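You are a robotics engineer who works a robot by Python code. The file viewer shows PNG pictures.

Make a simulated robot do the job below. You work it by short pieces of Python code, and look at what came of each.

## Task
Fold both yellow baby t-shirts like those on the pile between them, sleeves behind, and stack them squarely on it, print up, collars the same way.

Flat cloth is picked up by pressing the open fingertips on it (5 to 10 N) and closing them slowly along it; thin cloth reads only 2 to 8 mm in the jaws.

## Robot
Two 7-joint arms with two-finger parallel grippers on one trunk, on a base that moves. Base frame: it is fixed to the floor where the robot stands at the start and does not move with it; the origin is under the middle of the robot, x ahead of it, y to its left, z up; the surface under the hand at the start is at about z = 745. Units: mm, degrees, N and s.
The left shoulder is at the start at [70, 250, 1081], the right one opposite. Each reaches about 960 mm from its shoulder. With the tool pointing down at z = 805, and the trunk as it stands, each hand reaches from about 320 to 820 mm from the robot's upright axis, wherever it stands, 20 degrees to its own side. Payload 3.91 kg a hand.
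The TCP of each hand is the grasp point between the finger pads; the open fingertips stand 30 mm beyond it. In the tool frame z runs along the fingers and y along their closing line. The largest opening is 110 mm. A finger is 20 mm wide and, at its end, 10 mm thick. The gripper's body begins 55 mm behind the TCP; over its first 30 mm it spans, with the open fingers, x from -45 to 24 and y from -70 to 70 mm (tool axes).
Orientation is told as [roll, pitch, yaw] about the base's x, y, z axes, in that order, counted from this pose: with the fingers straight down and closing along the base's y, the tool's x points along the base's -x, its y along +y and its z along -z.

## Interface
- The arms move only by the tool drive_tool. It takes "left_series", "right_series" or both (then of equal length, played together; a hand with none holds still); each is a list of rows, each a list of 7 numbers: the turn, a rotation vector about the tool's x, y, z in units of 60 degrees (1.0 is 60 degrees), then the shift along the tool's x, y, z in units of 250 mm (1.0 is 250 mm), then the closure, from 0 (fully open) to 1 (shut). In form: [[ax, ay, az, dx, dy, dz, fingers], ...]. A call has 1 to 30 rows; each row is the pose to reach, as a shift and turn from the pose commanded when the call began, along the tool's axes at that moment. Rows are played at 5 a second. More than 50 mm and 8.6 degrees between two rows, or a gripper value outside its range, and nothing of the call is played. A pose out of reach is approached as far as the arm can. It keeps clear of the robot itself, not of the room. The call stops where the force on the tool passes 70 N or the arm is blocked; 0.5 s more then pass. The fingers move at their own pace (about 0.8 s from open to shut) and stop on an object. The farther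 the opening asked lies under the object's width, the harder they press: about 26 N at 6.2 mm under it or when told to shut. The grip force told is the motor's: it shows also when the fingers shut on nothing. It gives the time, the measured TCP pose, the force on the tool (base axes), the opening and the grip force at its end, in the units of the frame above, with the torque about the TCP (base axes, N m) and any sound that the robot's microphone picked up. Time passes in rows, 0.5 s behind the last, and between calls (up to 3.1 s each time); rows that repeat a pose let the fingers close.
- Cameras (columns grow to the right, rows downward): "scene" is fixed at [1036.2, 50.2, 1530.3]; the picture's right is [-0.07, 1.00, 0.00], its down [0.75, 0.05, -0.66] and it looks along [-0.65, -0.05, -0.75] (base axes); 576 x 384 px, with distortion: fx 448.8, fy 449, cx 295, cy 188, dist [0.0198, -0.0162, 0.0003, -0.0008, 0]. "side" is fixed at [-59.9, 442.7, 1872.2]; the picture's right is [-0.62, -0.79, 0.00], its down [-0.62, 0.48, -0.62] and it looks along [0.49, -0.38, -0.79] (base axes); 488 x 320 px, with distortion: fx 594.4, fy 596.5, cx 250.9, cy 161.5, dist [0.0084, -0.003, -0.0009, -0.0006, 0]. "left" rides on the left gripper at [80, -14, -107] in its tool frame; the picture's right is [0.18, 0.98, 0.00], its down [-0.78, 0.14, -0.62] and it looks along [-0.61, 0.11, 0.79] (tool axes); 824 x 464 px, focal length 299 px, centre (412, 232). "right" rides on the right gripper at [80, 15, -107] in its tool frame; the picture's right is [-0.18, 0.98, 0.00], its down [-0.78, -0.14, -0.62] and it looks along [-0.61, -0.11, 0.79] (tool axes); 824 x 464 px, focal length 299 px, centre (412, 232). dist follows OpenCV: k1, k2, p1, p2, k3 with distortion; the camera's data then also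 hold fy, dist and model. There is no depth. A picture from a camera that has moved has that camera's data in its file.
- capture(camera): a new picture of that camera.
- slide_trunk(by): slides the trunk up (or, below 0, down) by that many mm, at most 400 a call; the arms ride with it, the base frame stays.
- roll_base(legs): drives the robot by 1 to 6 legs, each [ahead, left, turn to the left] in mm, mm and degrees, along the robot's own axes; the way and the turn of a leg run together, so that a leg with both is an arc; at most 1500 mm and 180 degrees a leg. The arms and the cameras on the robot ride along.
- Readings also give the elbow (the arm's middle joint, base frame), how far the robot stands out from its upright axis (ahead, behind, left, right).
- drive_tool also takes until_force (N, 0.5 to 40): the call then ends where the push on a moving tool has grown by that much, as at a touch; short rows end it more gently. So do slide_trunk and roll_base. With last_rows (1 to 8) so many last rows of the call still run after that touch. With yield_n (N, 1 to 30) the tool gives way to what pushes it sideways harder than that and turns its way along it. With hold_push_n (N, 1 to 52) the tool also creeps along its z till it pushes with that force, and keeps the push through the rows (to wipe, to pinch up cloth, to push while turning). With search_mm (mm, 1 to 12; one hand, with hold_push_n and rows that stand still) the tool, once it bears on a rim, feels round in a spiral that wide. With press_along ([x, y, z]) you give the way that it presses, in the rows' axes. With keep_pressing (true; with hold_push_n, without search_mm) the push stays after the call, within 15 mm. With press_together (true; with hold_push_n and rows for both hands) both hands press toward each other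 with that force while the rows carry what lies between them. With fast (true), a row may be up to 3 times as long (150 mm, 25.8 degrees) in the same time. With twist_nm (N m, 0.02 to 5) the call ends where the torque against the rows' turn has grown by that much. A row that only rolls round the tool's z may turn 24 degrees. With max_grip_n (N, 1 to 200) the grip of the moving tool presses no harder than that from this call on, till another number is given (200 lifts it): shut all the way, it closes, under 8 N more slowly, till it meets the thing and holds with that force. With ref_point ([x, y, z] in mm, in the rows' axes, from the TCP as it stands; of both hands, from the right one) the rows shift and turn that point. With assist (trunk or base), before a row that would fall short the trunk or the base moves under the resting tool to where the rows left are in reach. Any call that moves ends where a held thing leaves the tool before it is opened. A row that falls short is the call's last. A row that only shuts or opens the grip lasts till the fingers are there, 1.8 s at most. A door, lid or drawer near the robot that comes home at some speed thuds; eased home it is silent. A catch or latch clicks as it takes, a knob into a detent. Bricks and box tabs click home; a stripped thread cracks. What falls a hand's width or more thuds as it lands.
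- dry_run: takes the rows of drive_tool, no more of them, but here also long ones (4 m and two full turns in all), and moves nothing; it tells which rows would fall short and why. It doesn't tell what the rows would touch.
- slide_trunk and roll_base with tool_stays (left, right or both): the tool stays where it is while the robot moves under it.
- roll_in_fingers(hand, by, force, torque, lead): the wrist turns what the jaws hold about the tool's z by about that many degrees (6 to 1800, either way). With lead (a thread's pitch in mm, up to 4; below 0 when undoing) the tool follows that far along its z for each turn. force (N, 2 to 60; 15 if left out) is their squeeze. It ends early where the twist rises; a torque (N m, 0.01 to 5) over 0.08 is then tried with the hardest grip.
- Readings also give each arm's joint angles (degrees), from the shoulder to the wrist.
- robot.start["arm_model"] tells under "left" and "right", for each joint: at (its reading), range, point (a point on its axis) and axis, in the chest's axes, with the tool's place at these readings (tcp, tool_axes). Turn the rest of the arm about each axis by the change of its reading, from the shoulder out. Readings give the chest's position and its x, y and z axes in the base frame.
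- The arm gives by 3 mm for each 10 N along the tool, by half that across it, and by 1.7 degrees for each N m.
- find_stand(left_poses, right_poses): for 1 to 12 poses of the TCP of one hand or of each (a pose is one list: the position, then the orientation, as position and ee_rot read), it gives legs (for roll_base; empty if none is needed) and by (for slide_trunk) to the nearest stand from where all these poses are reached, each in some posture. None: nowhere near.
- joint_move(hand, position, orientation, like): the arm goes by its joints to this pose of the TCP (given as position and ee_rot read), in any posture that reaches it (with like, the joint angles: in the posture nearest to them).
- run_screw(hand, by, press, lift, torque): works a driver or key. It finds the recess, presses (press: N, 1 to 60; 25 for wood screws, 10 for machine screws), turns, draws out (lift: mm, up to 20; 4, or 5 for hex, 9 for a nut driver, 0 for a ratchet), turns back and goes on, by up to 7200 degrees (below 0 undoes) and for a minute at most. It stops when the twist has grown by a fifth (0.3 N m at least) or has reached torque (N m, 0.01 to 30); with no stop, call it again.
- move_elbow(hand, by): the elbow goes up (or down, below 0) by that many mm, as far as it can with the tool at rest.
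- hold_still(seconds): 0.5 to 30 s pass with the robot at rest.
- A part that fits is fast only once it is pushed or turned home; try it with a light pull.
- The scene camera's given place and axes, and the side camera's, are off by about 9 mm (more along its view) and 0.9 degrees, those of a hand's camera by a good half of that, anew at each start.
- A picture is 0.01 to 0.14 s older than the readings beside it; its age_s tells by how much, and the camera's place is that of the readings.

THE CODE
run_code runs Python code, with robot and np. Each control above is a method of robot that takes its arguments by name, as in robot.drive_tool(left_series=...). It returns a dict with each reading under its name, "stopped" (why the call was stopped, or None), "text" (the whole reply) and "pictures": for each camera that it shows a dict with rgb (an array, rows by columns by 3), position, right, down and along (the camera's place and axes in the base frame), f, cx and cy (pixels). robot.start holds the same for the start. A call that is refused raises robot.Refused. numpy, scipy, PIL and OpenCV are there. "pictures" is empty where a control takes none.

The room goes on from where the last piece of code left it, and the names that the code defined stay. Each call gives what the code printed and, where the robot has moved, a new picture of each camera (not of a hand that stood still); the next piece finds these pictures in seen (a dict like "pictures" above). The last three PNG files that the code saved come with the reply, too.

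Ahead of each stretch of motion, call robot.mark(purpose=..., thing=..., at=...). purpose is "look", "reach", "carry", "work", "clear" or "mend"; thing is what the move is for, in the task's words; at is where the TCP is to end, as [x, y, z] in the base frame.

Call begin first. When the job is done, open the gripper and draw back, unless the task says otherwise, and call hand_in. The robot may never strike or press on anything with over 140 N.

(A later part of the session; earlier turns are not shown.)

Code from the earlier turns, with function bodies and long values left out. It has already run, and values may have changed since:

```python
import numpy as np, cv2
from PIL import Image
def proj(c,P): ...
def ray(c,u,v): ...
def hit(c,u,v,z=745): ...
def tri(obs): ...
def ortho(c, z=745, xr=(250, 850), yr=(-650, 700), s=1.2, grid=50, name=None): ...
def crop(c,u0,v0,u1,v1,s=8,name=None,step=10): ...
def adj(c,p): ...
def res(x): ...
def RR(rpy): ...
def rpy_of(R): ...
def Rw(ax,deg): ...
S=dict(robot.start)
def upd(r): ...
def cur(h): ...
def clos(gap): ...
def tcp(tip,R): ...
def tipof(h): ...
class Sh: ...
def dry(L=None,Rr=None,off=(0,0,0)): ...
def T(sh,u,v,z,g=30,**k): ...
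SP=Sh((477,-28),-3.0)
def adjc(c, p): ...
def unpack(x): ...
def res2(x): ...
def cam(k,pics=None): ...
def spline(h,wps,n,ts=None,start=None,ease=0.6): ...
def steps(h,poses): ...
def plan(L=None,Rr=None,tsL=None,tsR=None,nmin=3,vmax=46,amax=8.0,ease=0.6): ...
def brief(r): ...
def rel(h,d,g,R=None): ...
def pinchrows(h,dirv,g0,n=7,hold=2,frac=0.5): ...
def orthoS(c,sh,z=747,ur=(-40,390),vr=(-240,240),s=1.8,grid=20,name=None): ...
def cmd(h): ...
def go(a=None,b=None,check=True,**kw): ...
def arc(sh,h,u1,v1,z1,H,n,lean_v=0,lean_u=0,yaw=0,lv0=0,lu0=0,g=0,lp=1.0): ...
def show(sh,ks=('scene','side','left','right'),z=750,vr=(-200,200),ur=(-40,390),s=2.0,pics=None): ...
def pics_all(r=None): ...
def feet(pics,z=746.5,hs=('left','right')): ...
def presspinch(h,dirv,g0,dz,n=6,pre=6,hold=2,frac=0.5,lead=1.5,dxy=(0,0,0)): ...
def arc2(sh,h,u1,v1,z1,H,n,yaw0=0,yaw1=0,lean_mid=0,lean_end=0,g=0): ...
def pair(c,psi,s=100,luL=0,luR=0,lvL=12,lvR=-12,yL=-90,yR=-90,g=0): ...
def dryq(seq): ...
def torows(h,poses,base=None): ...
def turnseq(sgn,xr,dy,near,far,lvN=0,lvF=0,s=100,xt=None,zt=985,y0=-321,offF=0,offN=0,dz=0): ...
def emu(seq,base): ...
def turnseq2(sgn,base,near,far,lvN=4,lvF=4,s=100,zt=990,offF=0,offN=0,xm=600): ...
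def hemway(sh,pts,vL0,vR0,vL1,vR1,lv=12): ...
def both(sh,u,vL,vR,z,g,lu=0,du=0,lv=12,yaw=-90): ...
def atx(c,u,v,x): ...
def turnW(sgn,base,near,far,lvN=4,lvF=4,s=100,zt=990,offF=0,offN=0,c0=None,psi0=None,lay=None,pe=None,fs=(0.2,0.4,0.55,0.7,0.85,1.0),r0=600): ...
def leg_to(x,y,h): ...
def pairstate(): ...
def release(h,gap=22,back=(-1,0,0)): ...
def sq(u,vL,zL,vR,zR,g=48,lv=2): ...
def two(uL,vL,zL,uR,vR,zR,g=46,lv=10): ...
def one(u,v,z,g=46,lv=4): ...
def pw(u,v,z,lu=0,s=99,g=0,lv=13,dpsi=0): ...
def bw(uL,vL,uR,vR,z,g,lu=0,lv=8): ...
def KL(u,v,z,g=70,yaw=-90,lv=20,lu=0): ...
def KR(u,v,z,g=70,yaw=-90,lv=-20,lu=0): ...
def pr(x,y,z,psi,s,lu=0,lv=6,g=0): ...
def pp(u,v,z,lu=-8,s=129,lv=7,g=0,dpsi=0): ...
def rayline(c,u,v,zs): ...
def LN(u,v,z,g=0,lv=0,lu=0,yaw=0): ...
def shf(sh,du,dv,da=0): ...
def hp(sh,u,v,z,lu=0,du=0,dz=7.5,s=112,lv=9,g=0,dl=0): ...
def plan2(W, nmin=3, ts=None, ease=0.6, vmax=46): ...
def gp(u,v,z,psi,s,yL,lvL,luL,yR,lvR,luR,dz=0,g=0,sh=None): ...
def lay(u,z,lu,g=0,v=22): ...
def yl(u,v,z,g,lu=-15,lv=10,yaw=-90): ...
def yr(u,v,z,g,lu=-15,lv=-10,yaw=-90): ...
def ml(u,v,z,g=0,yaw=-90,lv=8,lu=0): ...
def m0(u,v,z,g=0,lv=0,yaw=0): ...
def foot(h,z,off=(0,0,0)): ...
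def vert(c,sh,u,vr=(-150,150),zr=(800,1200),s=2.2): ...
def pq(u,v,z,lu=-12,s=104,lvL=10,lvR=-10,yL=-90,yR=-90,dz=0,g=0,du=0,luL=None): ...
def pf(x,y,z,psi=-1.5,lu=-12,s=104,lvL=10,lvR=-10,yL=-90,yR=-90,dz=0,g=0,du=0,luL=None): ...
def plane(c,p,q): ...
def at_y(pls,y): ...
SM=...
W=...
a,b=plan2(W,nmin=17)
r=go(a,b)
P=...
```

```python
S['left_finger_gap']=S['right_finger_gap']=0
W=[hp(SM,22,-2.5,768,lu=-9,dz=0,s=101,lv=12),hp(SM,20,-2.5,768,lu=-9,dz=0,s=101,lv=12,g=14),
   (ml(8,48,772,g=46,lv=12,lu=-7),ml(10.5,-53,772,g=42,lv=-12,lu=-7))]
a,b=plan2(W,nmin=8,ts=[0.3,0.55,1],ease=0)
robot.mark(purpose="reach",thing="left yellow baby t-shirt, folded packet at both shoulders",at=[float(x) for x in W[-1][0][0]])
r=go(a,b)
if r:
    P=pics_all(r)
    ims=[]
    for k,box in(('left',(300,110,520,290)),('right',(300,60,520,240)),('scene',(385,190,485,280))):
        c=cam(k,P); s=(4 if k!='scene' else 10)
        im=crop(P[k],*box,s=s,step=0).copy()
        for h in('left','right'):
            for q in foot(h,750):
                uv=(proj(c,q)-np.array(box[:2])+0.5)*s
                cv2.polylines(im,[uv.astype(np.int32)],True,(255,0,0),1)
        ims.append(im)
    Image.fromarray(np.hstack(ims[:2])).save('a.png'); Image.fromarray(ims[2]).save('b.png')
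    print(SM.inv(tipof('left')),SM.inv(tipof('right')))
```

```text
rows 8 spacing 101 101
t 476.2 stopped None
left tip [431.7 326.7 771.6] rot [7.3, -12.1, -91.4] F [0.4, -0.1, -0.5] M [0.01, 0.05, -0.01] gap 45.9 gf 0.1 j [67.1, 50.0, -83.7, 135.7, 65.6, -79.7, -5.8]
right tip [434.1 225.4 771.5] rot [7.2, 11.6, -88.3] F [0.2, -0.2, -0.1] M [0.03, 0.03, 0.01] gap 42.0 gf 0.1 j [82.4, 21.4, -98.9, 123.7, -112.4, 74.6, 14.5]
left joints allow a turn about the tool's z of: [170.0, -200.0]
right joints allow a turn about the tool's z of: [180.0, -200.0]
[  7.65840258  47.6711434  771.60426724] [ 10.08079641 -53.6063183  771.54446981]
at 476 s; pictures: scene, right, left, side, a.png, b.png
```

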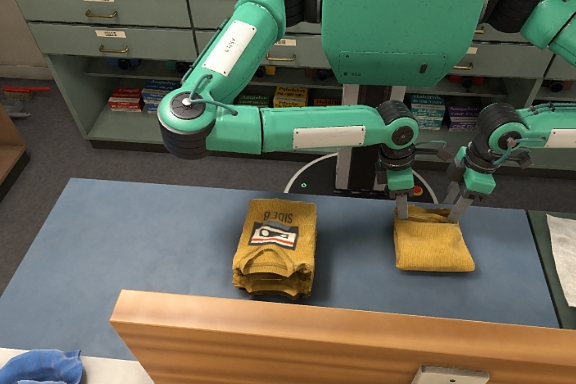

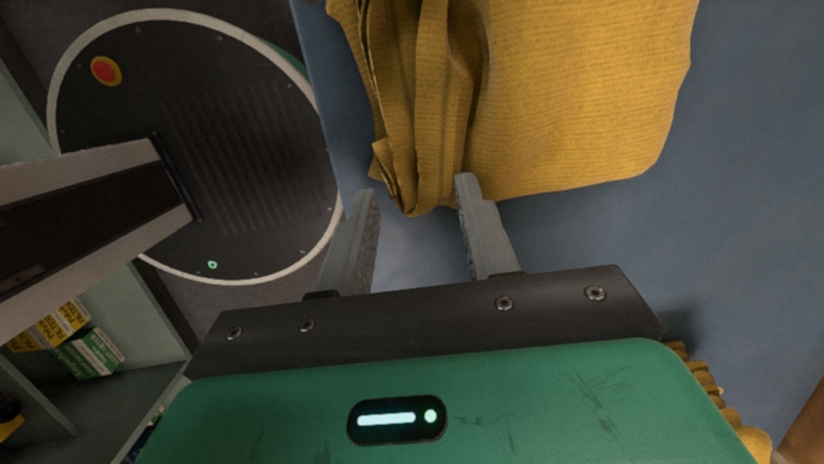

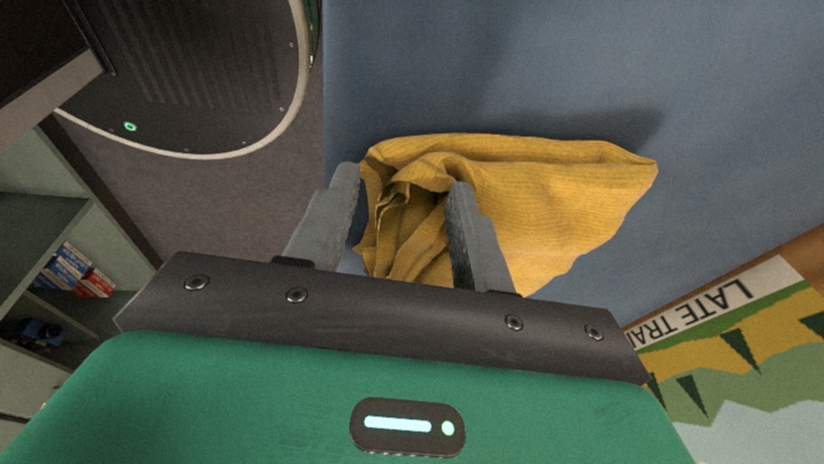

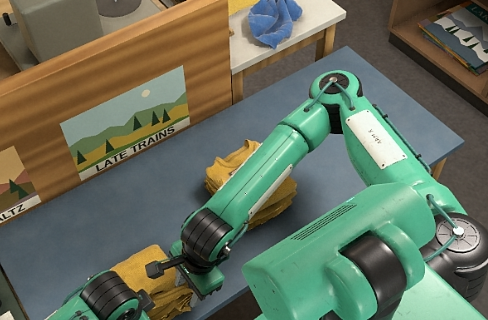

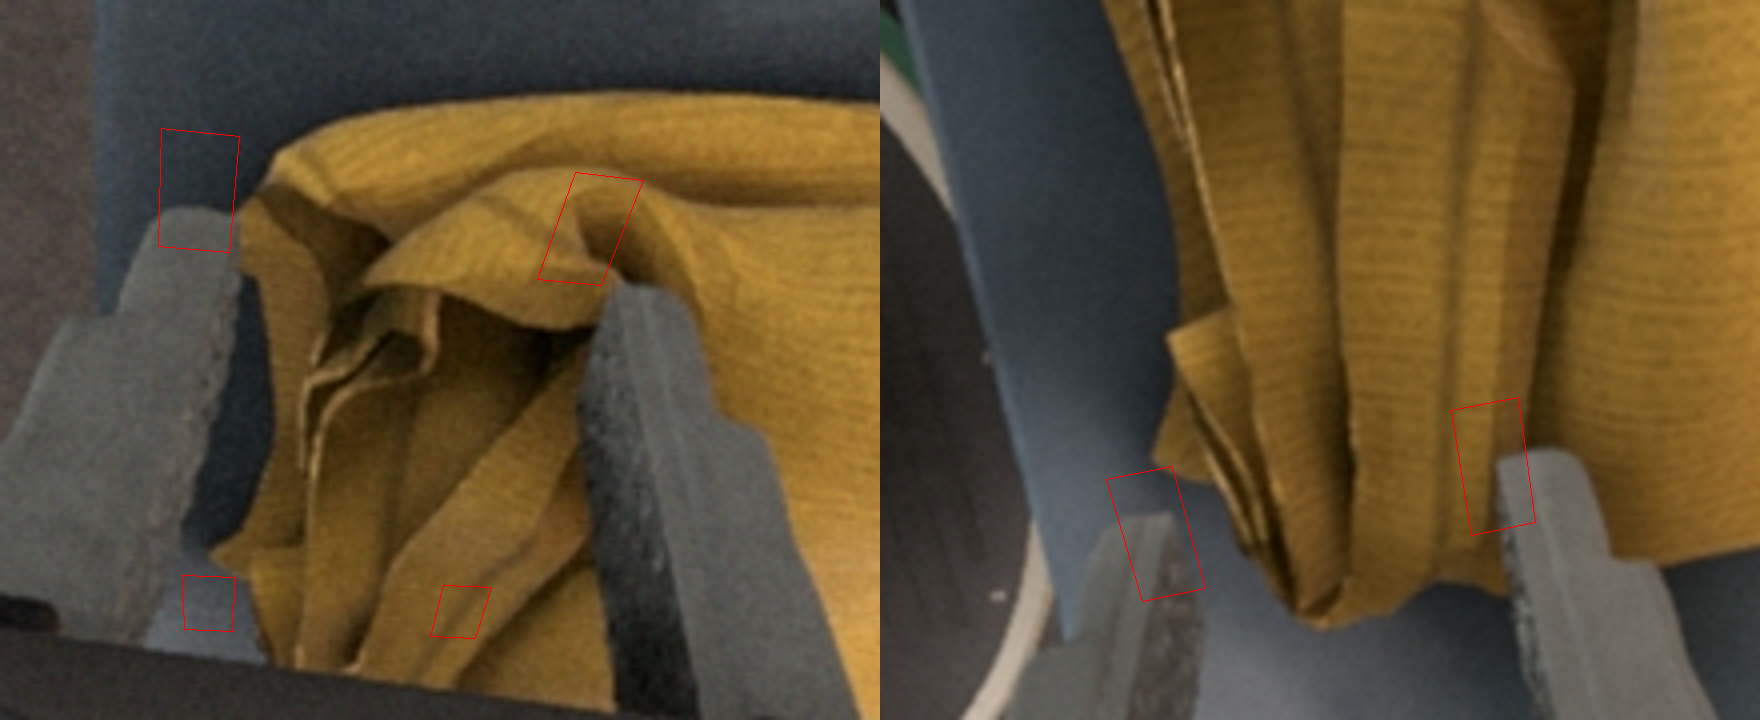

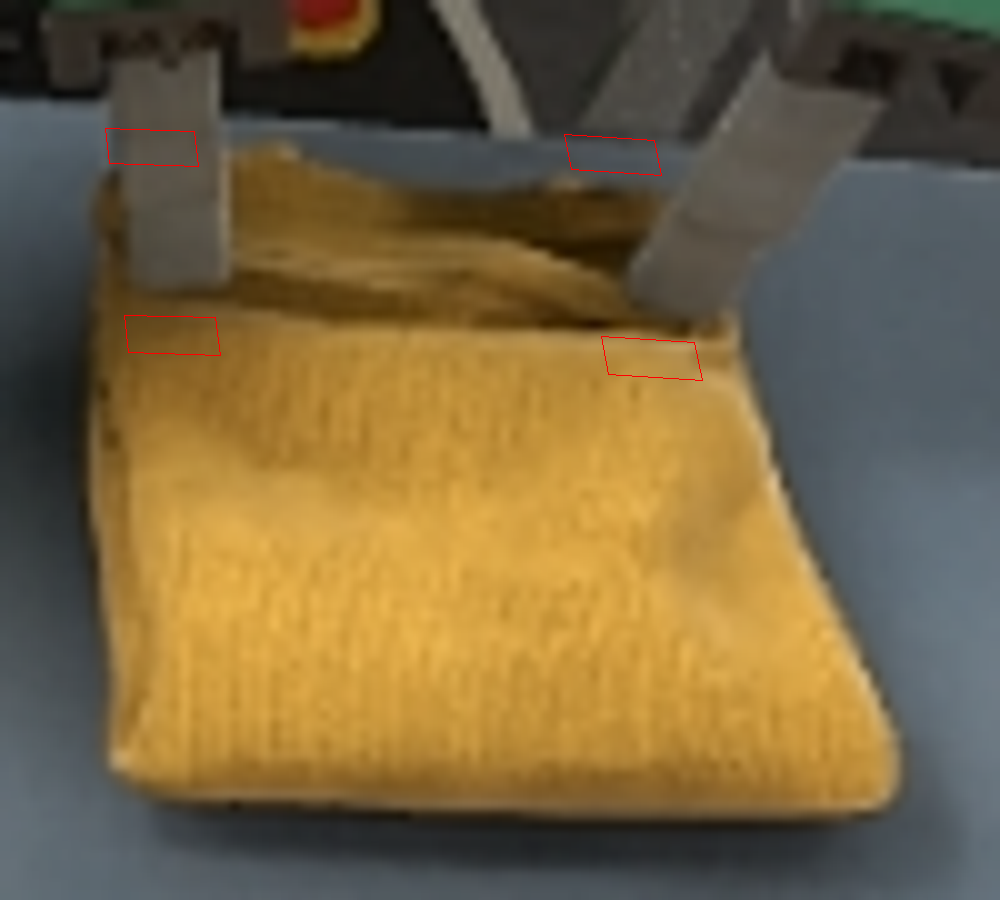

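```python
robot.mark(purpose="work",thing="left yellow baby t-shirt, pinch the folded packet at both shoulders",at=[float(x) for x in ml(31,47,749,lv=12,lu=-7)[0]])
def pinchrows(h,dirv,g0,dz,gs,dxy=(0,0,0),pre=6,hold=2,lead=1.5,gend=6):
    dxy=np.array(dxy,float); out=[]
    for i in range(pre):
        w=(0.45,0.85,1)[min(i,2)]; out.append(rel(h,dxy*min(1,w*1.3)+np.array([0,0,-dz*w]),g0))
    for g in gs:
        out.append(rel(h,dxy+np.array([0,0,-dz])+np.array(dirv)*min(0.5*(g0-g)+lead,0.5*(g0-gend)),g))
    return out+[out[-1]]*hold
a=pinchrows('left',SM.u,49.5,18,[44,38.5,33,27.5,22,16,10,0],dxy=1.8*SM.u+0.5*SM.v)
b=pinchrows('right',SM.u,45.5,18,[40.5,35.5,30.5,25.5,20.5,15.5,10,0],dxy=1.5*SM.u+0.5*SM.v)
r=go(a,b,check=False,hold_push_n=7.5)
P=pics_all(r)
print(SM.inv(tipof('left')),SM.inv(tipof('right')))
Image.fromarray(np.hstack([crop(P['left'],300,90,540,300,s=4,step=0),crop(P['right'],300,40,540,250,s=4,step=0)])).save('a.png')
crop(P['scene'],385,190,485,280,s=10,name='b.png',step=0);
```

```text
t 479.6 stopped None
left tip [454.7 325.9 751.2] rot [7.0, -12.1, -91.4] F [-2.2, -1.4, 7.7] M [-0.02, 0.01, 0.0] gap 7.3 gf 20.9 j [65.7, 49.0, -84.2, 130.6, 64.9, -77.5, -9.6]
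right tip [455.5 227.9 750. ] rot [7.4, 12.0, -88.0] F [-2.2, 0.4, 7.4] M [0.08, 0.0, 0.02] gap 7.2 gf 16.4 j [80.5, 21.6, -99.9, 119.5, -113.9, 72.2, 10.6]
left joints allow a turn about the tool's z of: [170.0, -210.0]
right joints allow a turn about the tool's z of: [190.0, -210.0]
[ 30.70249102  46.87085426 751.18515034] [ 31.54564676 -51.08352009 749.99997695]
at 480 s; pictures: scene, right, left, side, a.png, b.png
```

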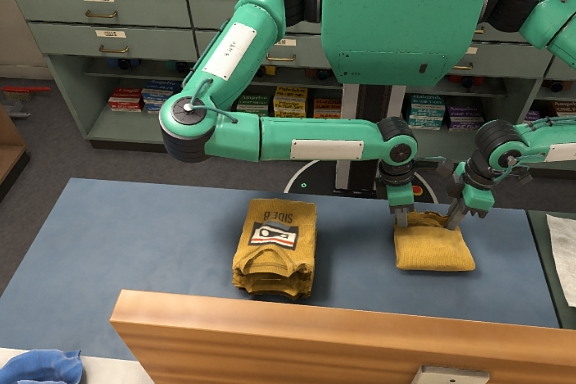

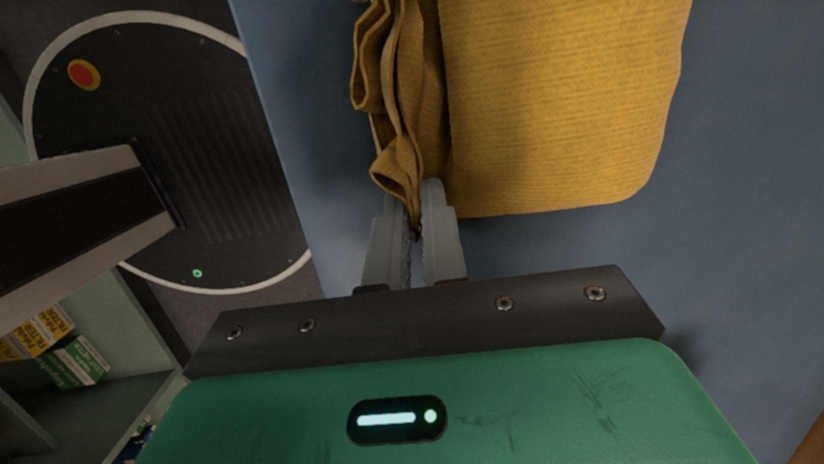

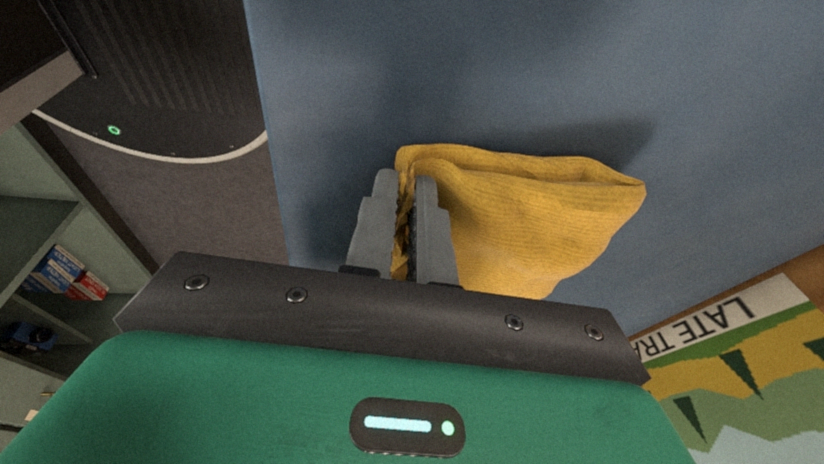

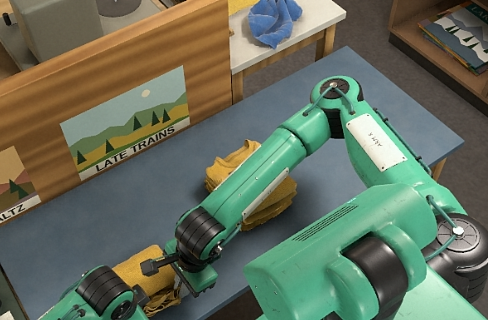

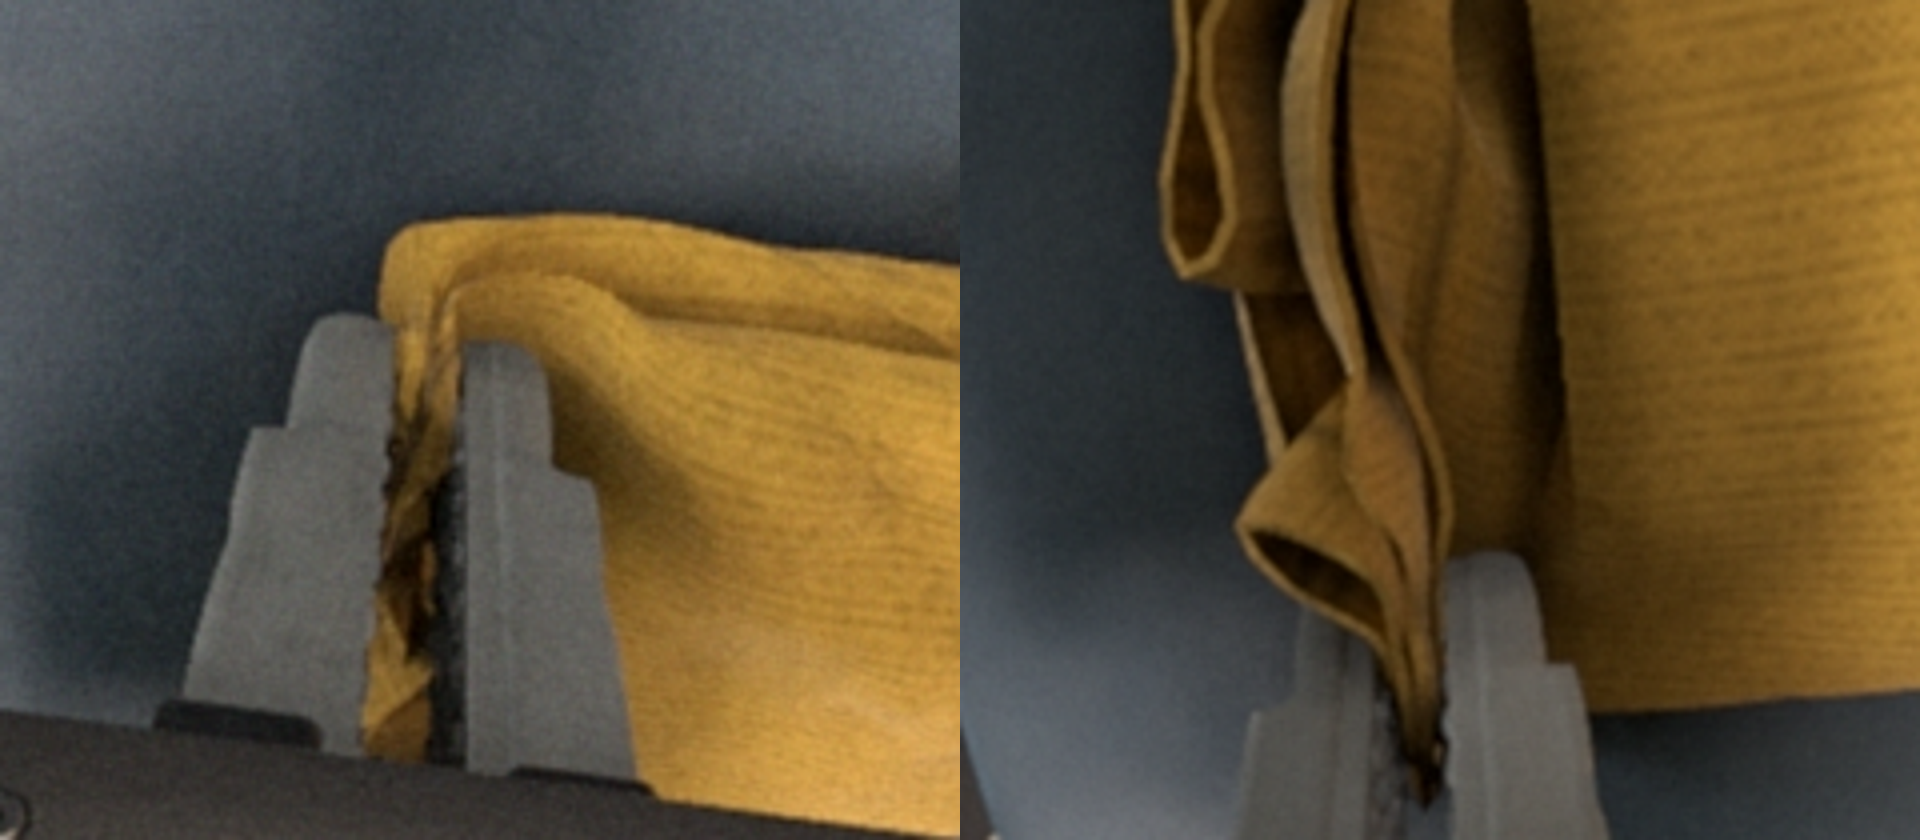

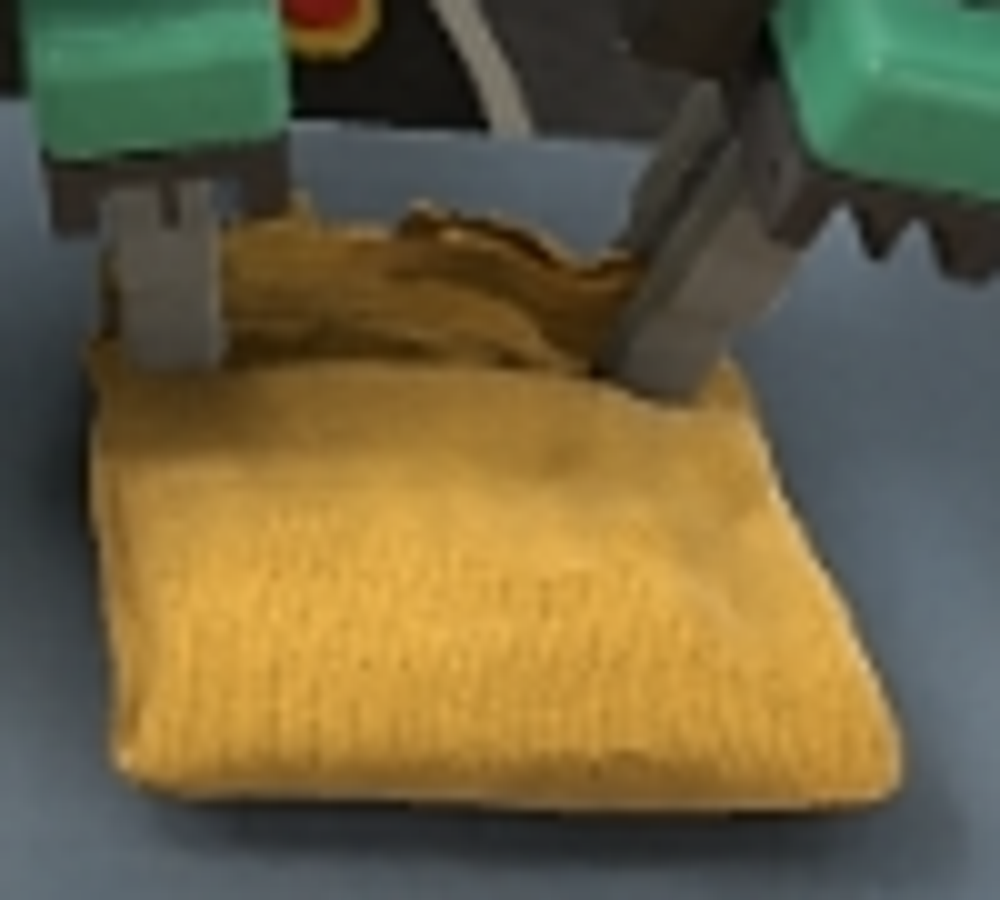

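```python
S['left_finger_gap']=S['right_finger_gap']=0
W=[hp(SM,32,-2,758,lu=-7,du=-0.8,dz=0.5,s=99,lv=12),hp(SM,45,-3,805,lu=-7,dz=0,s=102,lv=12),hp(SM,78,-5,862,lu=-5,dz=0,s=103,lv=11.5),hp(SM,100,-14,912,lu=-2,dz=0,s=103,lv=11)]
a,b=plan2(W,nmin=10)
robot.mark(purpose="carry",thing="left yellow baby t-shirt, folded, lift it",at=[float(x) for x in W[-1][0][0]])
r=go(a,b)
if r:
    P=pics_all(r)
    Image.fromarray(np.hstack([crop(P['scene'],385,150,505,290,s=6,step=10),crop(P['side'],70,170,210,310,s=6,step=10)])).save('a.png')
    Image.fromarray(np.hstack([crop(P['left'],290,20,540,290,s=3,step=0),crop(P['right'],290,0,540,270,s=3,step=0)])).save('b.png')
```

```text
rows 10 spacing 99 103
t 482.2 stopped None
left tip [525.  316.2 911.9] rot [2.2, -10.7, -90.5] F [0.1, -0.7, -0.7] M [-0.01, -0.02, 0.01] gap 6.9 gf 20.1 j [82.5, 42.3, -73.2, 118.4, 91.2, -92.1, -15.0]
right tip [525.4 213.1 911.5] rot [1.9, 10.9, -90.0] F [0.2, 0.4, -0.3] M [0.03, 0.01, 0.0] gap 6.9 gf 15.4 j [93.5, 23.6, -86.5, 109.6, -86.8, 82.5, -3.5]
left joints allow a turn about the tool's z of: [150.0, -180.0]
right joints allow a turn about the tool's z of: [220.0, -160.0]
at 483 s; pictures: scene, right, left, side, a.png, b.png
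```

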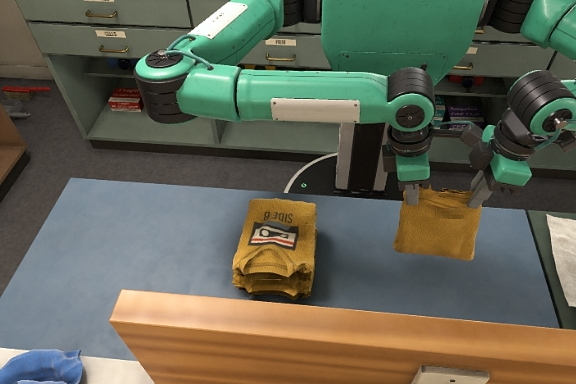

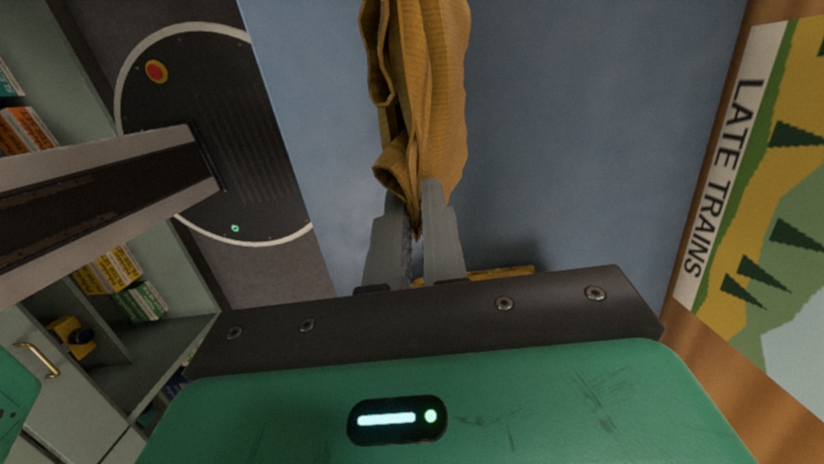

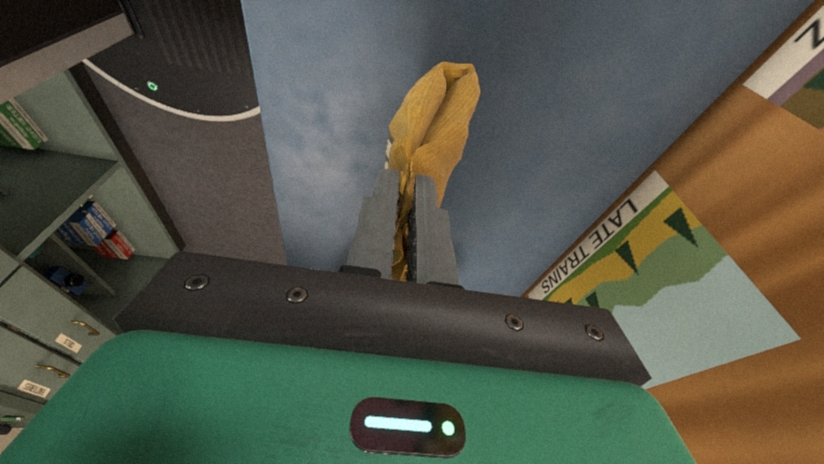

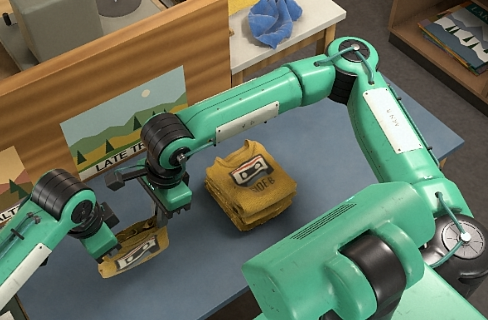

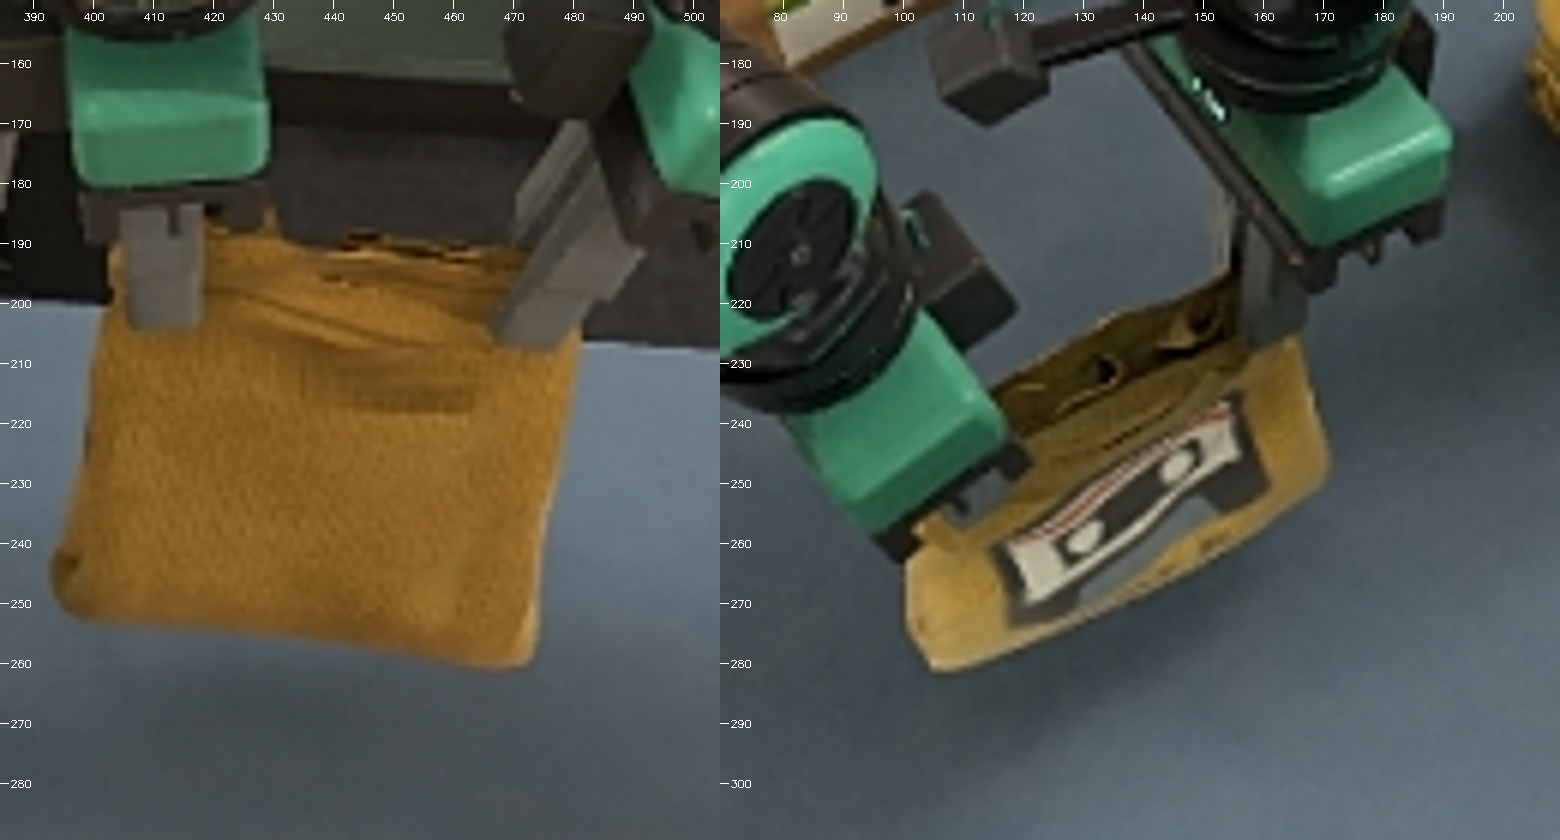

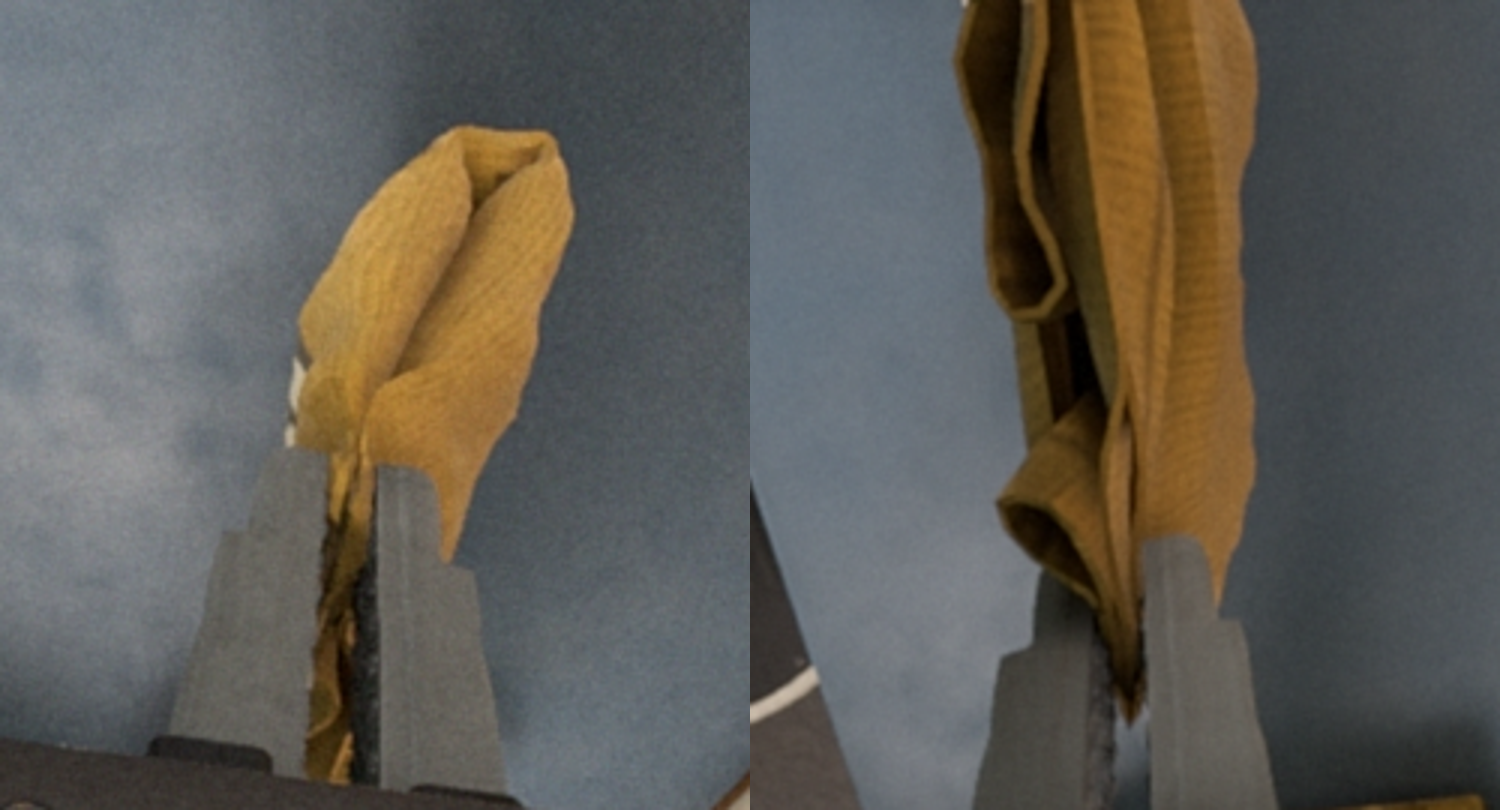

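```python
cs,cr,cl,cd=[cam(k,P) for k in('scene','right','left','side')]
c0,psi,s0=pairstate(); F=Sh(c0[:2],psi); print(c0,psi,s0)
for nm,obs in(('+v roll',[(cs,471,258),(cd,106,280),(cl,457,64)]),('-v roll',[(cs,395,247),(cd,170,248)]),('mid roll',[(cs,432,255),(cd,140,269)])):
    p,e=tri(obs); print(nm,np.round(F.inv(p)-[0,0,c0[2]]),np.round(e,1))
Image.fromarray(np.hstack([vert(cs,F,15,zr=(760,980),s=2.6),vert(cd,F,-12,zr=(760,980),s=2.6)])).save('a.png')
```

```text
[525.19883741 264.64700684 911.70038936] 0.2175277907938488 103.15641267071922
+v roll [  33.   75. -131.] [5.2 6.  5.1]
-v roll [  12.  -66. -136.] [3.2 3.2]
mid roll [  17.    8. -150.] [4.3 4.3]
at 483 s; pictures: a.png
```

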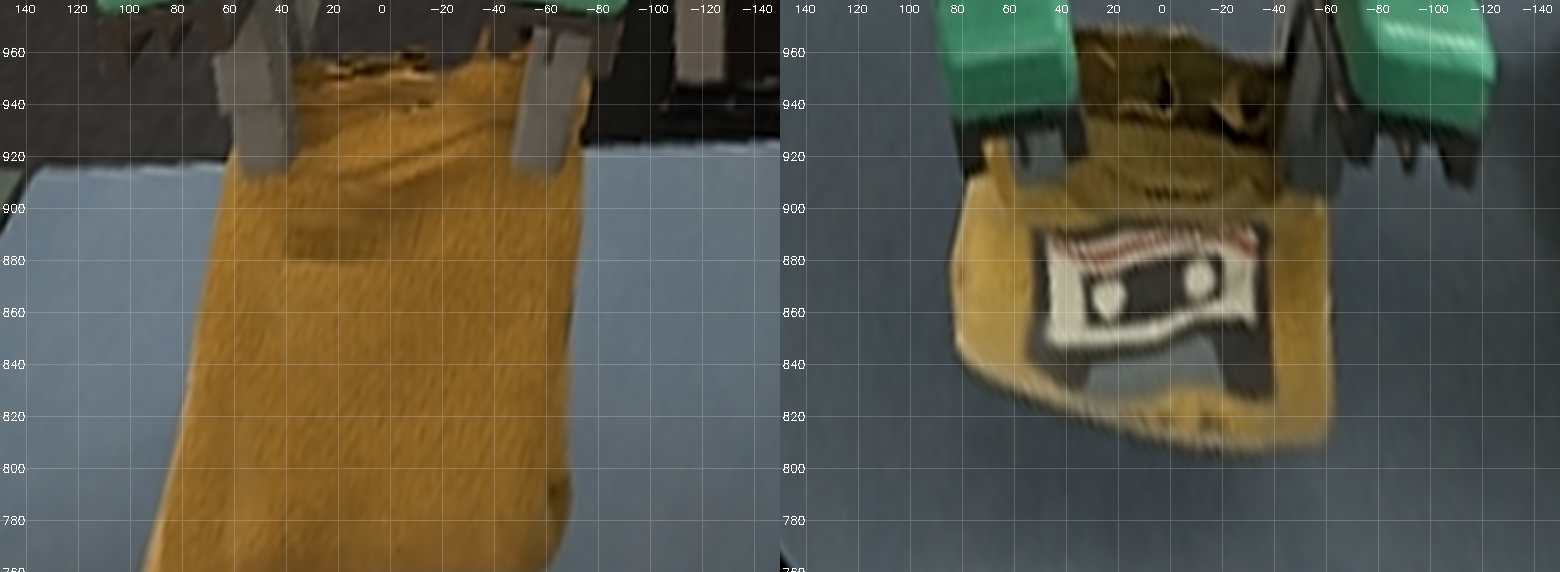

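```python
S['left_finger_gap']=S['right_finger_gap']=0
W=[pf(518,205,982,psi=-0.5,lu=3,s=103,lvL=11,lvR=-11),pf(503,95,1008,psi=-1.5,lu=10,s=103,lvL=11,lvR=-11),pq(10,-3,992,lu=16,s=103,lvL=11,lvR=-11)]
a,b=plan2(W,nmin=14)
robot.mark(purpose="carry",thing="left yellow baby t-shirt, folded, to the pile",at=[float(x) for x in W[-1][0][0]])
print(dryq(W+[pq(u,-3,z,lu=l,s=103,lvL=11,lvR=-11) for u,z,l in((14,968,17),(45,955,19),(85,928,21),(118,890,22),(135,858,22),(180,860,10))]))
r=go(a,b)
if r:
    P=pics_all(r)
    Image.fromarray(np.hstack([crop(P['scene'],215,120,345,310,s=5,step=10),crop(P['side'],190,70,330,260,s=5,step=10)])).save('a.png')
    Image.fromarray(np.hstack([crop(P['left'],250,0,600,270,s=3,step=10),crop(P['right'],290,0,600,270,s=3,step=10)])).save('b.png')
```

```text
rows 14 spacing 103 103
every row is in reach
t 488.2 stopped None
left tip [489.1  20.7 992.6] rot [-16.2, -10.6, -89.6] F [0.6, -0.8, -1.1] M [0.01, 0.09, -0.02] gap 6.8 gf 20.6 j [92.0, -1.7, -74.0, 83.0, 107.1, -96.4, -3.0]
right tip [483.3 -82.1 993.1] rot [-16.4, 10.2, -96.0] F [0.2, 0.3, 0.3] M [0.02, -0.02, 0.0] gap 6.9 gf 15.1 j [95.7, 61.2, -77.7, 112.4, -61.1, 103.9, -27.8]
left joints allow a turn about the tool's z of: [170.0, -200.0]
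right joints allow a turn about the tool's z of: [210.0, -150.0]
at 488 s; pictures: scene, right, left, side, a.png, b.png
```

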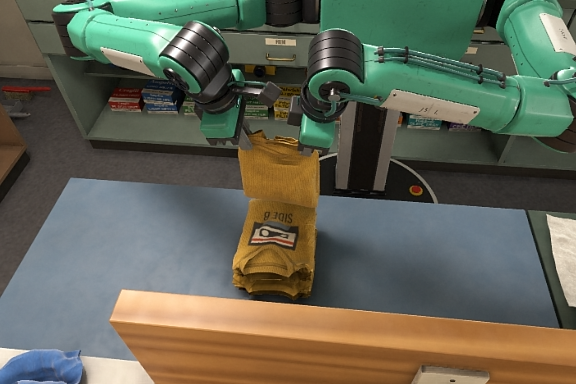

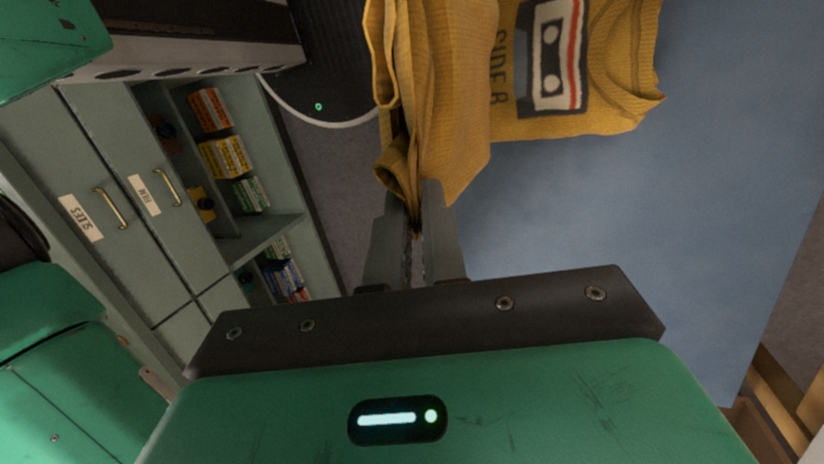

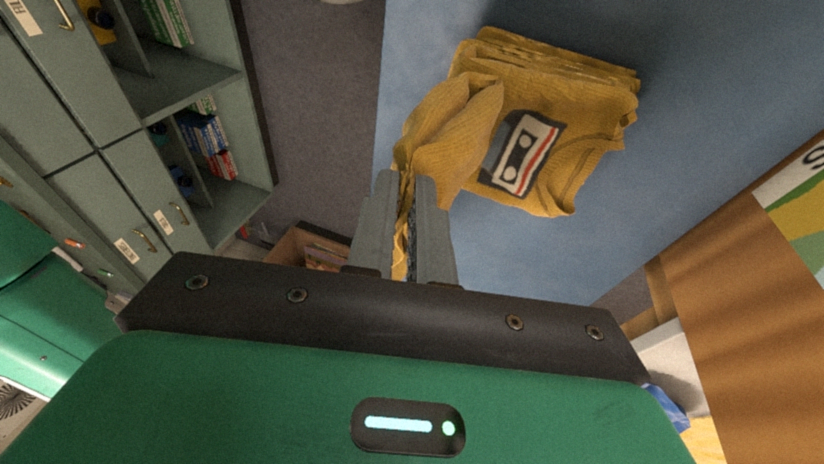

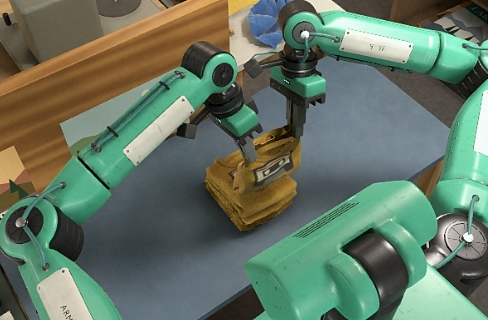

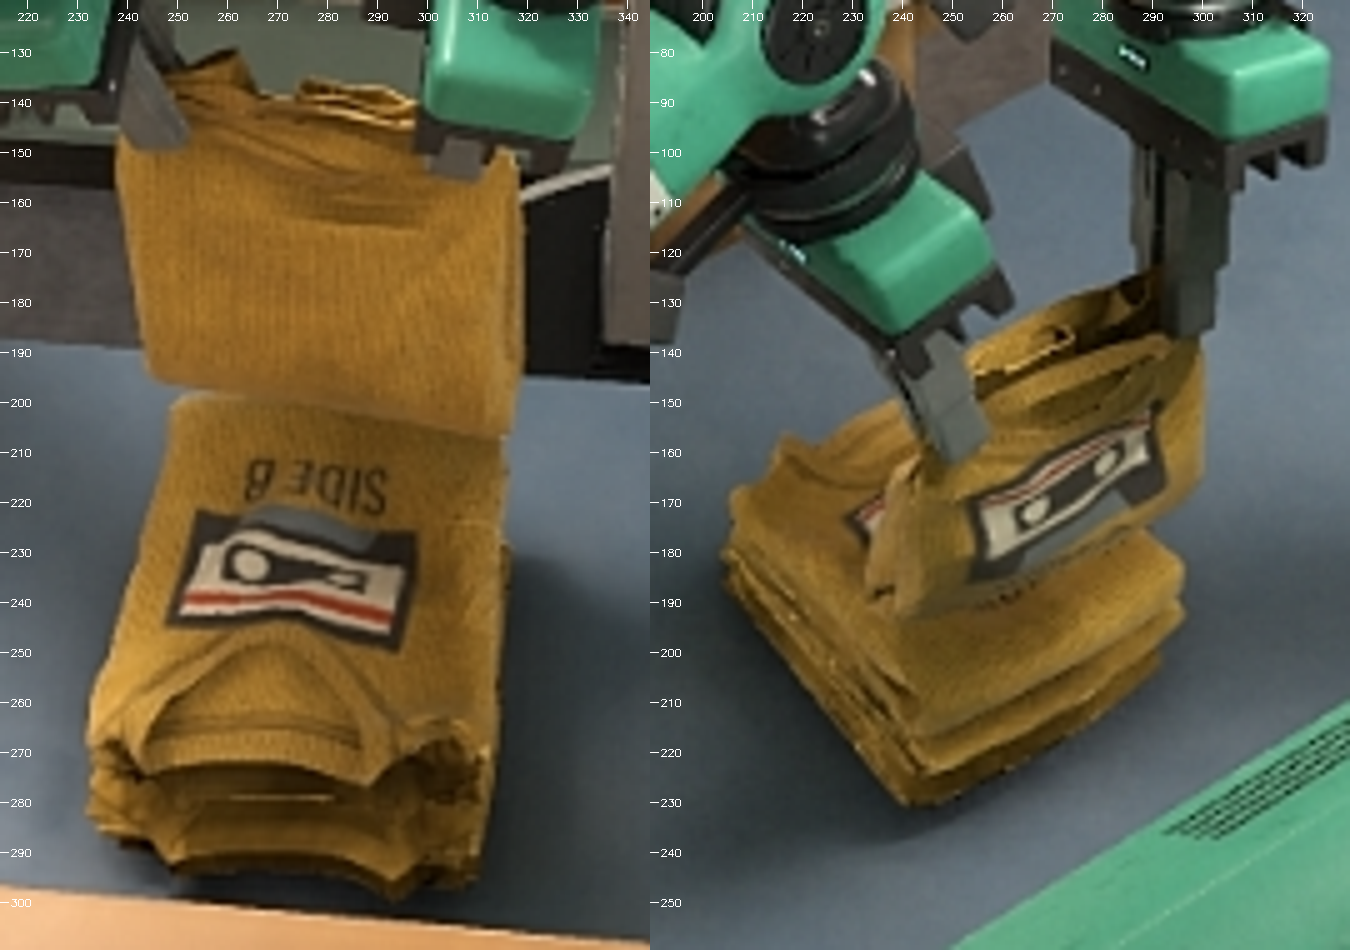

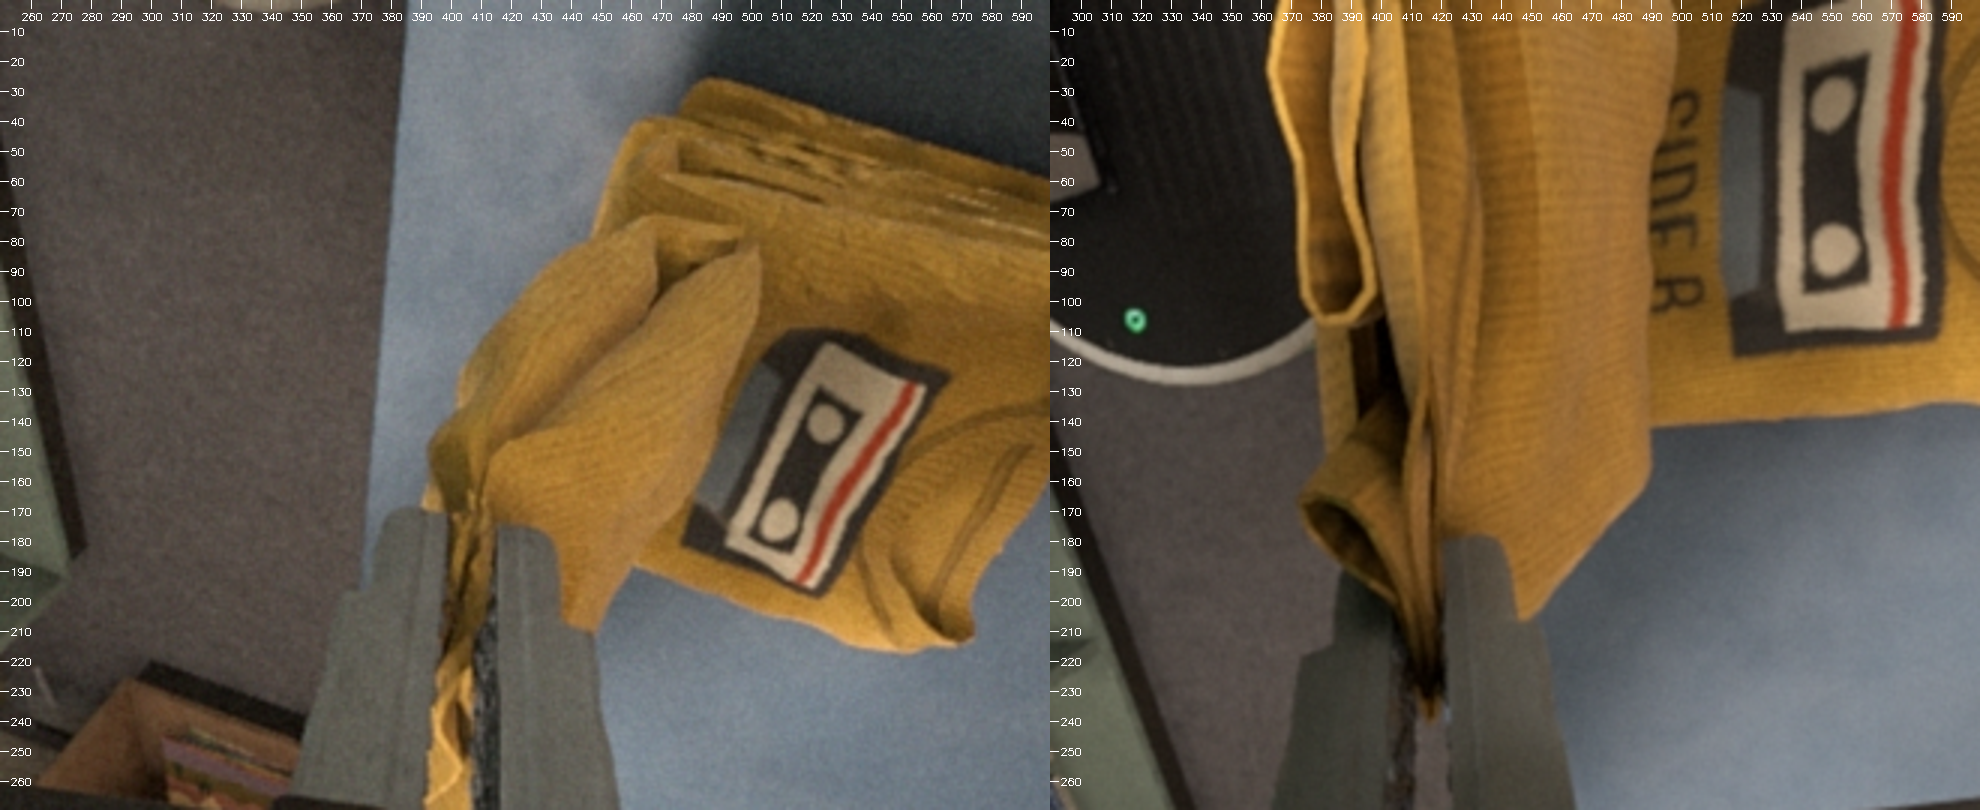

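```python
cs,cr,cl,cd=[cam(k,P) for k in('scene','right','left','side')]
for nm,obs in(('+v roll far',[(cs,315,206),(cd,234,189),(cl,499,80)]),('+v roll near',[(cd,240,192),(cl,466,73)]),('-v roll far',[(cs,245,194),(cr,489,158)]),
              ('print bl',[(cs,297.5,226),(cl,508,112)]),('print br',[(cs,254,221.5),(cl,477,181),(cr,517,118)]),('print tl',[(cs,294.5,249.5),(cl,566,124)]),('print tr',[(cs,248,244.5),(cl,523,198),(cr,586,112)]),
              ('pile corner +v',[(cd,243,213),(cl,470,57)]),('collar -v',[(cs,242.5,272),(cl,573,212),(cr,665,98)])):
    p,e=tri(obs); print(nm,np.round(SP.inv(p)),np.round(e,1))
print(SP.inv(tipof('left')),SP.inv(tipof('right')))
```

```text
+v roll far [ 39.  69. 870.] [0.5 1.4 1.7]
+v roll near [ 15.  72. 889.] [2.7 2.7]
-v roll far [ 38. -65. 885.] [1.2 1.2]
print bl [ 58.  36. 828.] [2.1 2.1]
print br [ 58. -47. 828.] [0.1 0.7 0.7]
print tl [109.  38. 822.] [0.2 0.2]
print tr [113. -49. 828.] [0.7 1.8 2.3]
pile corner +v [  9.  66. 819.] [1.9 1.9]
collar -v [169. -48. 823.] [0.9 2.  2.2]
[  9.49995563  49.30704109 992.58280172] [  9.13401959 -53.74175461 993.07542199]
at 488 s; pictures: none, as the robot has not moved
```

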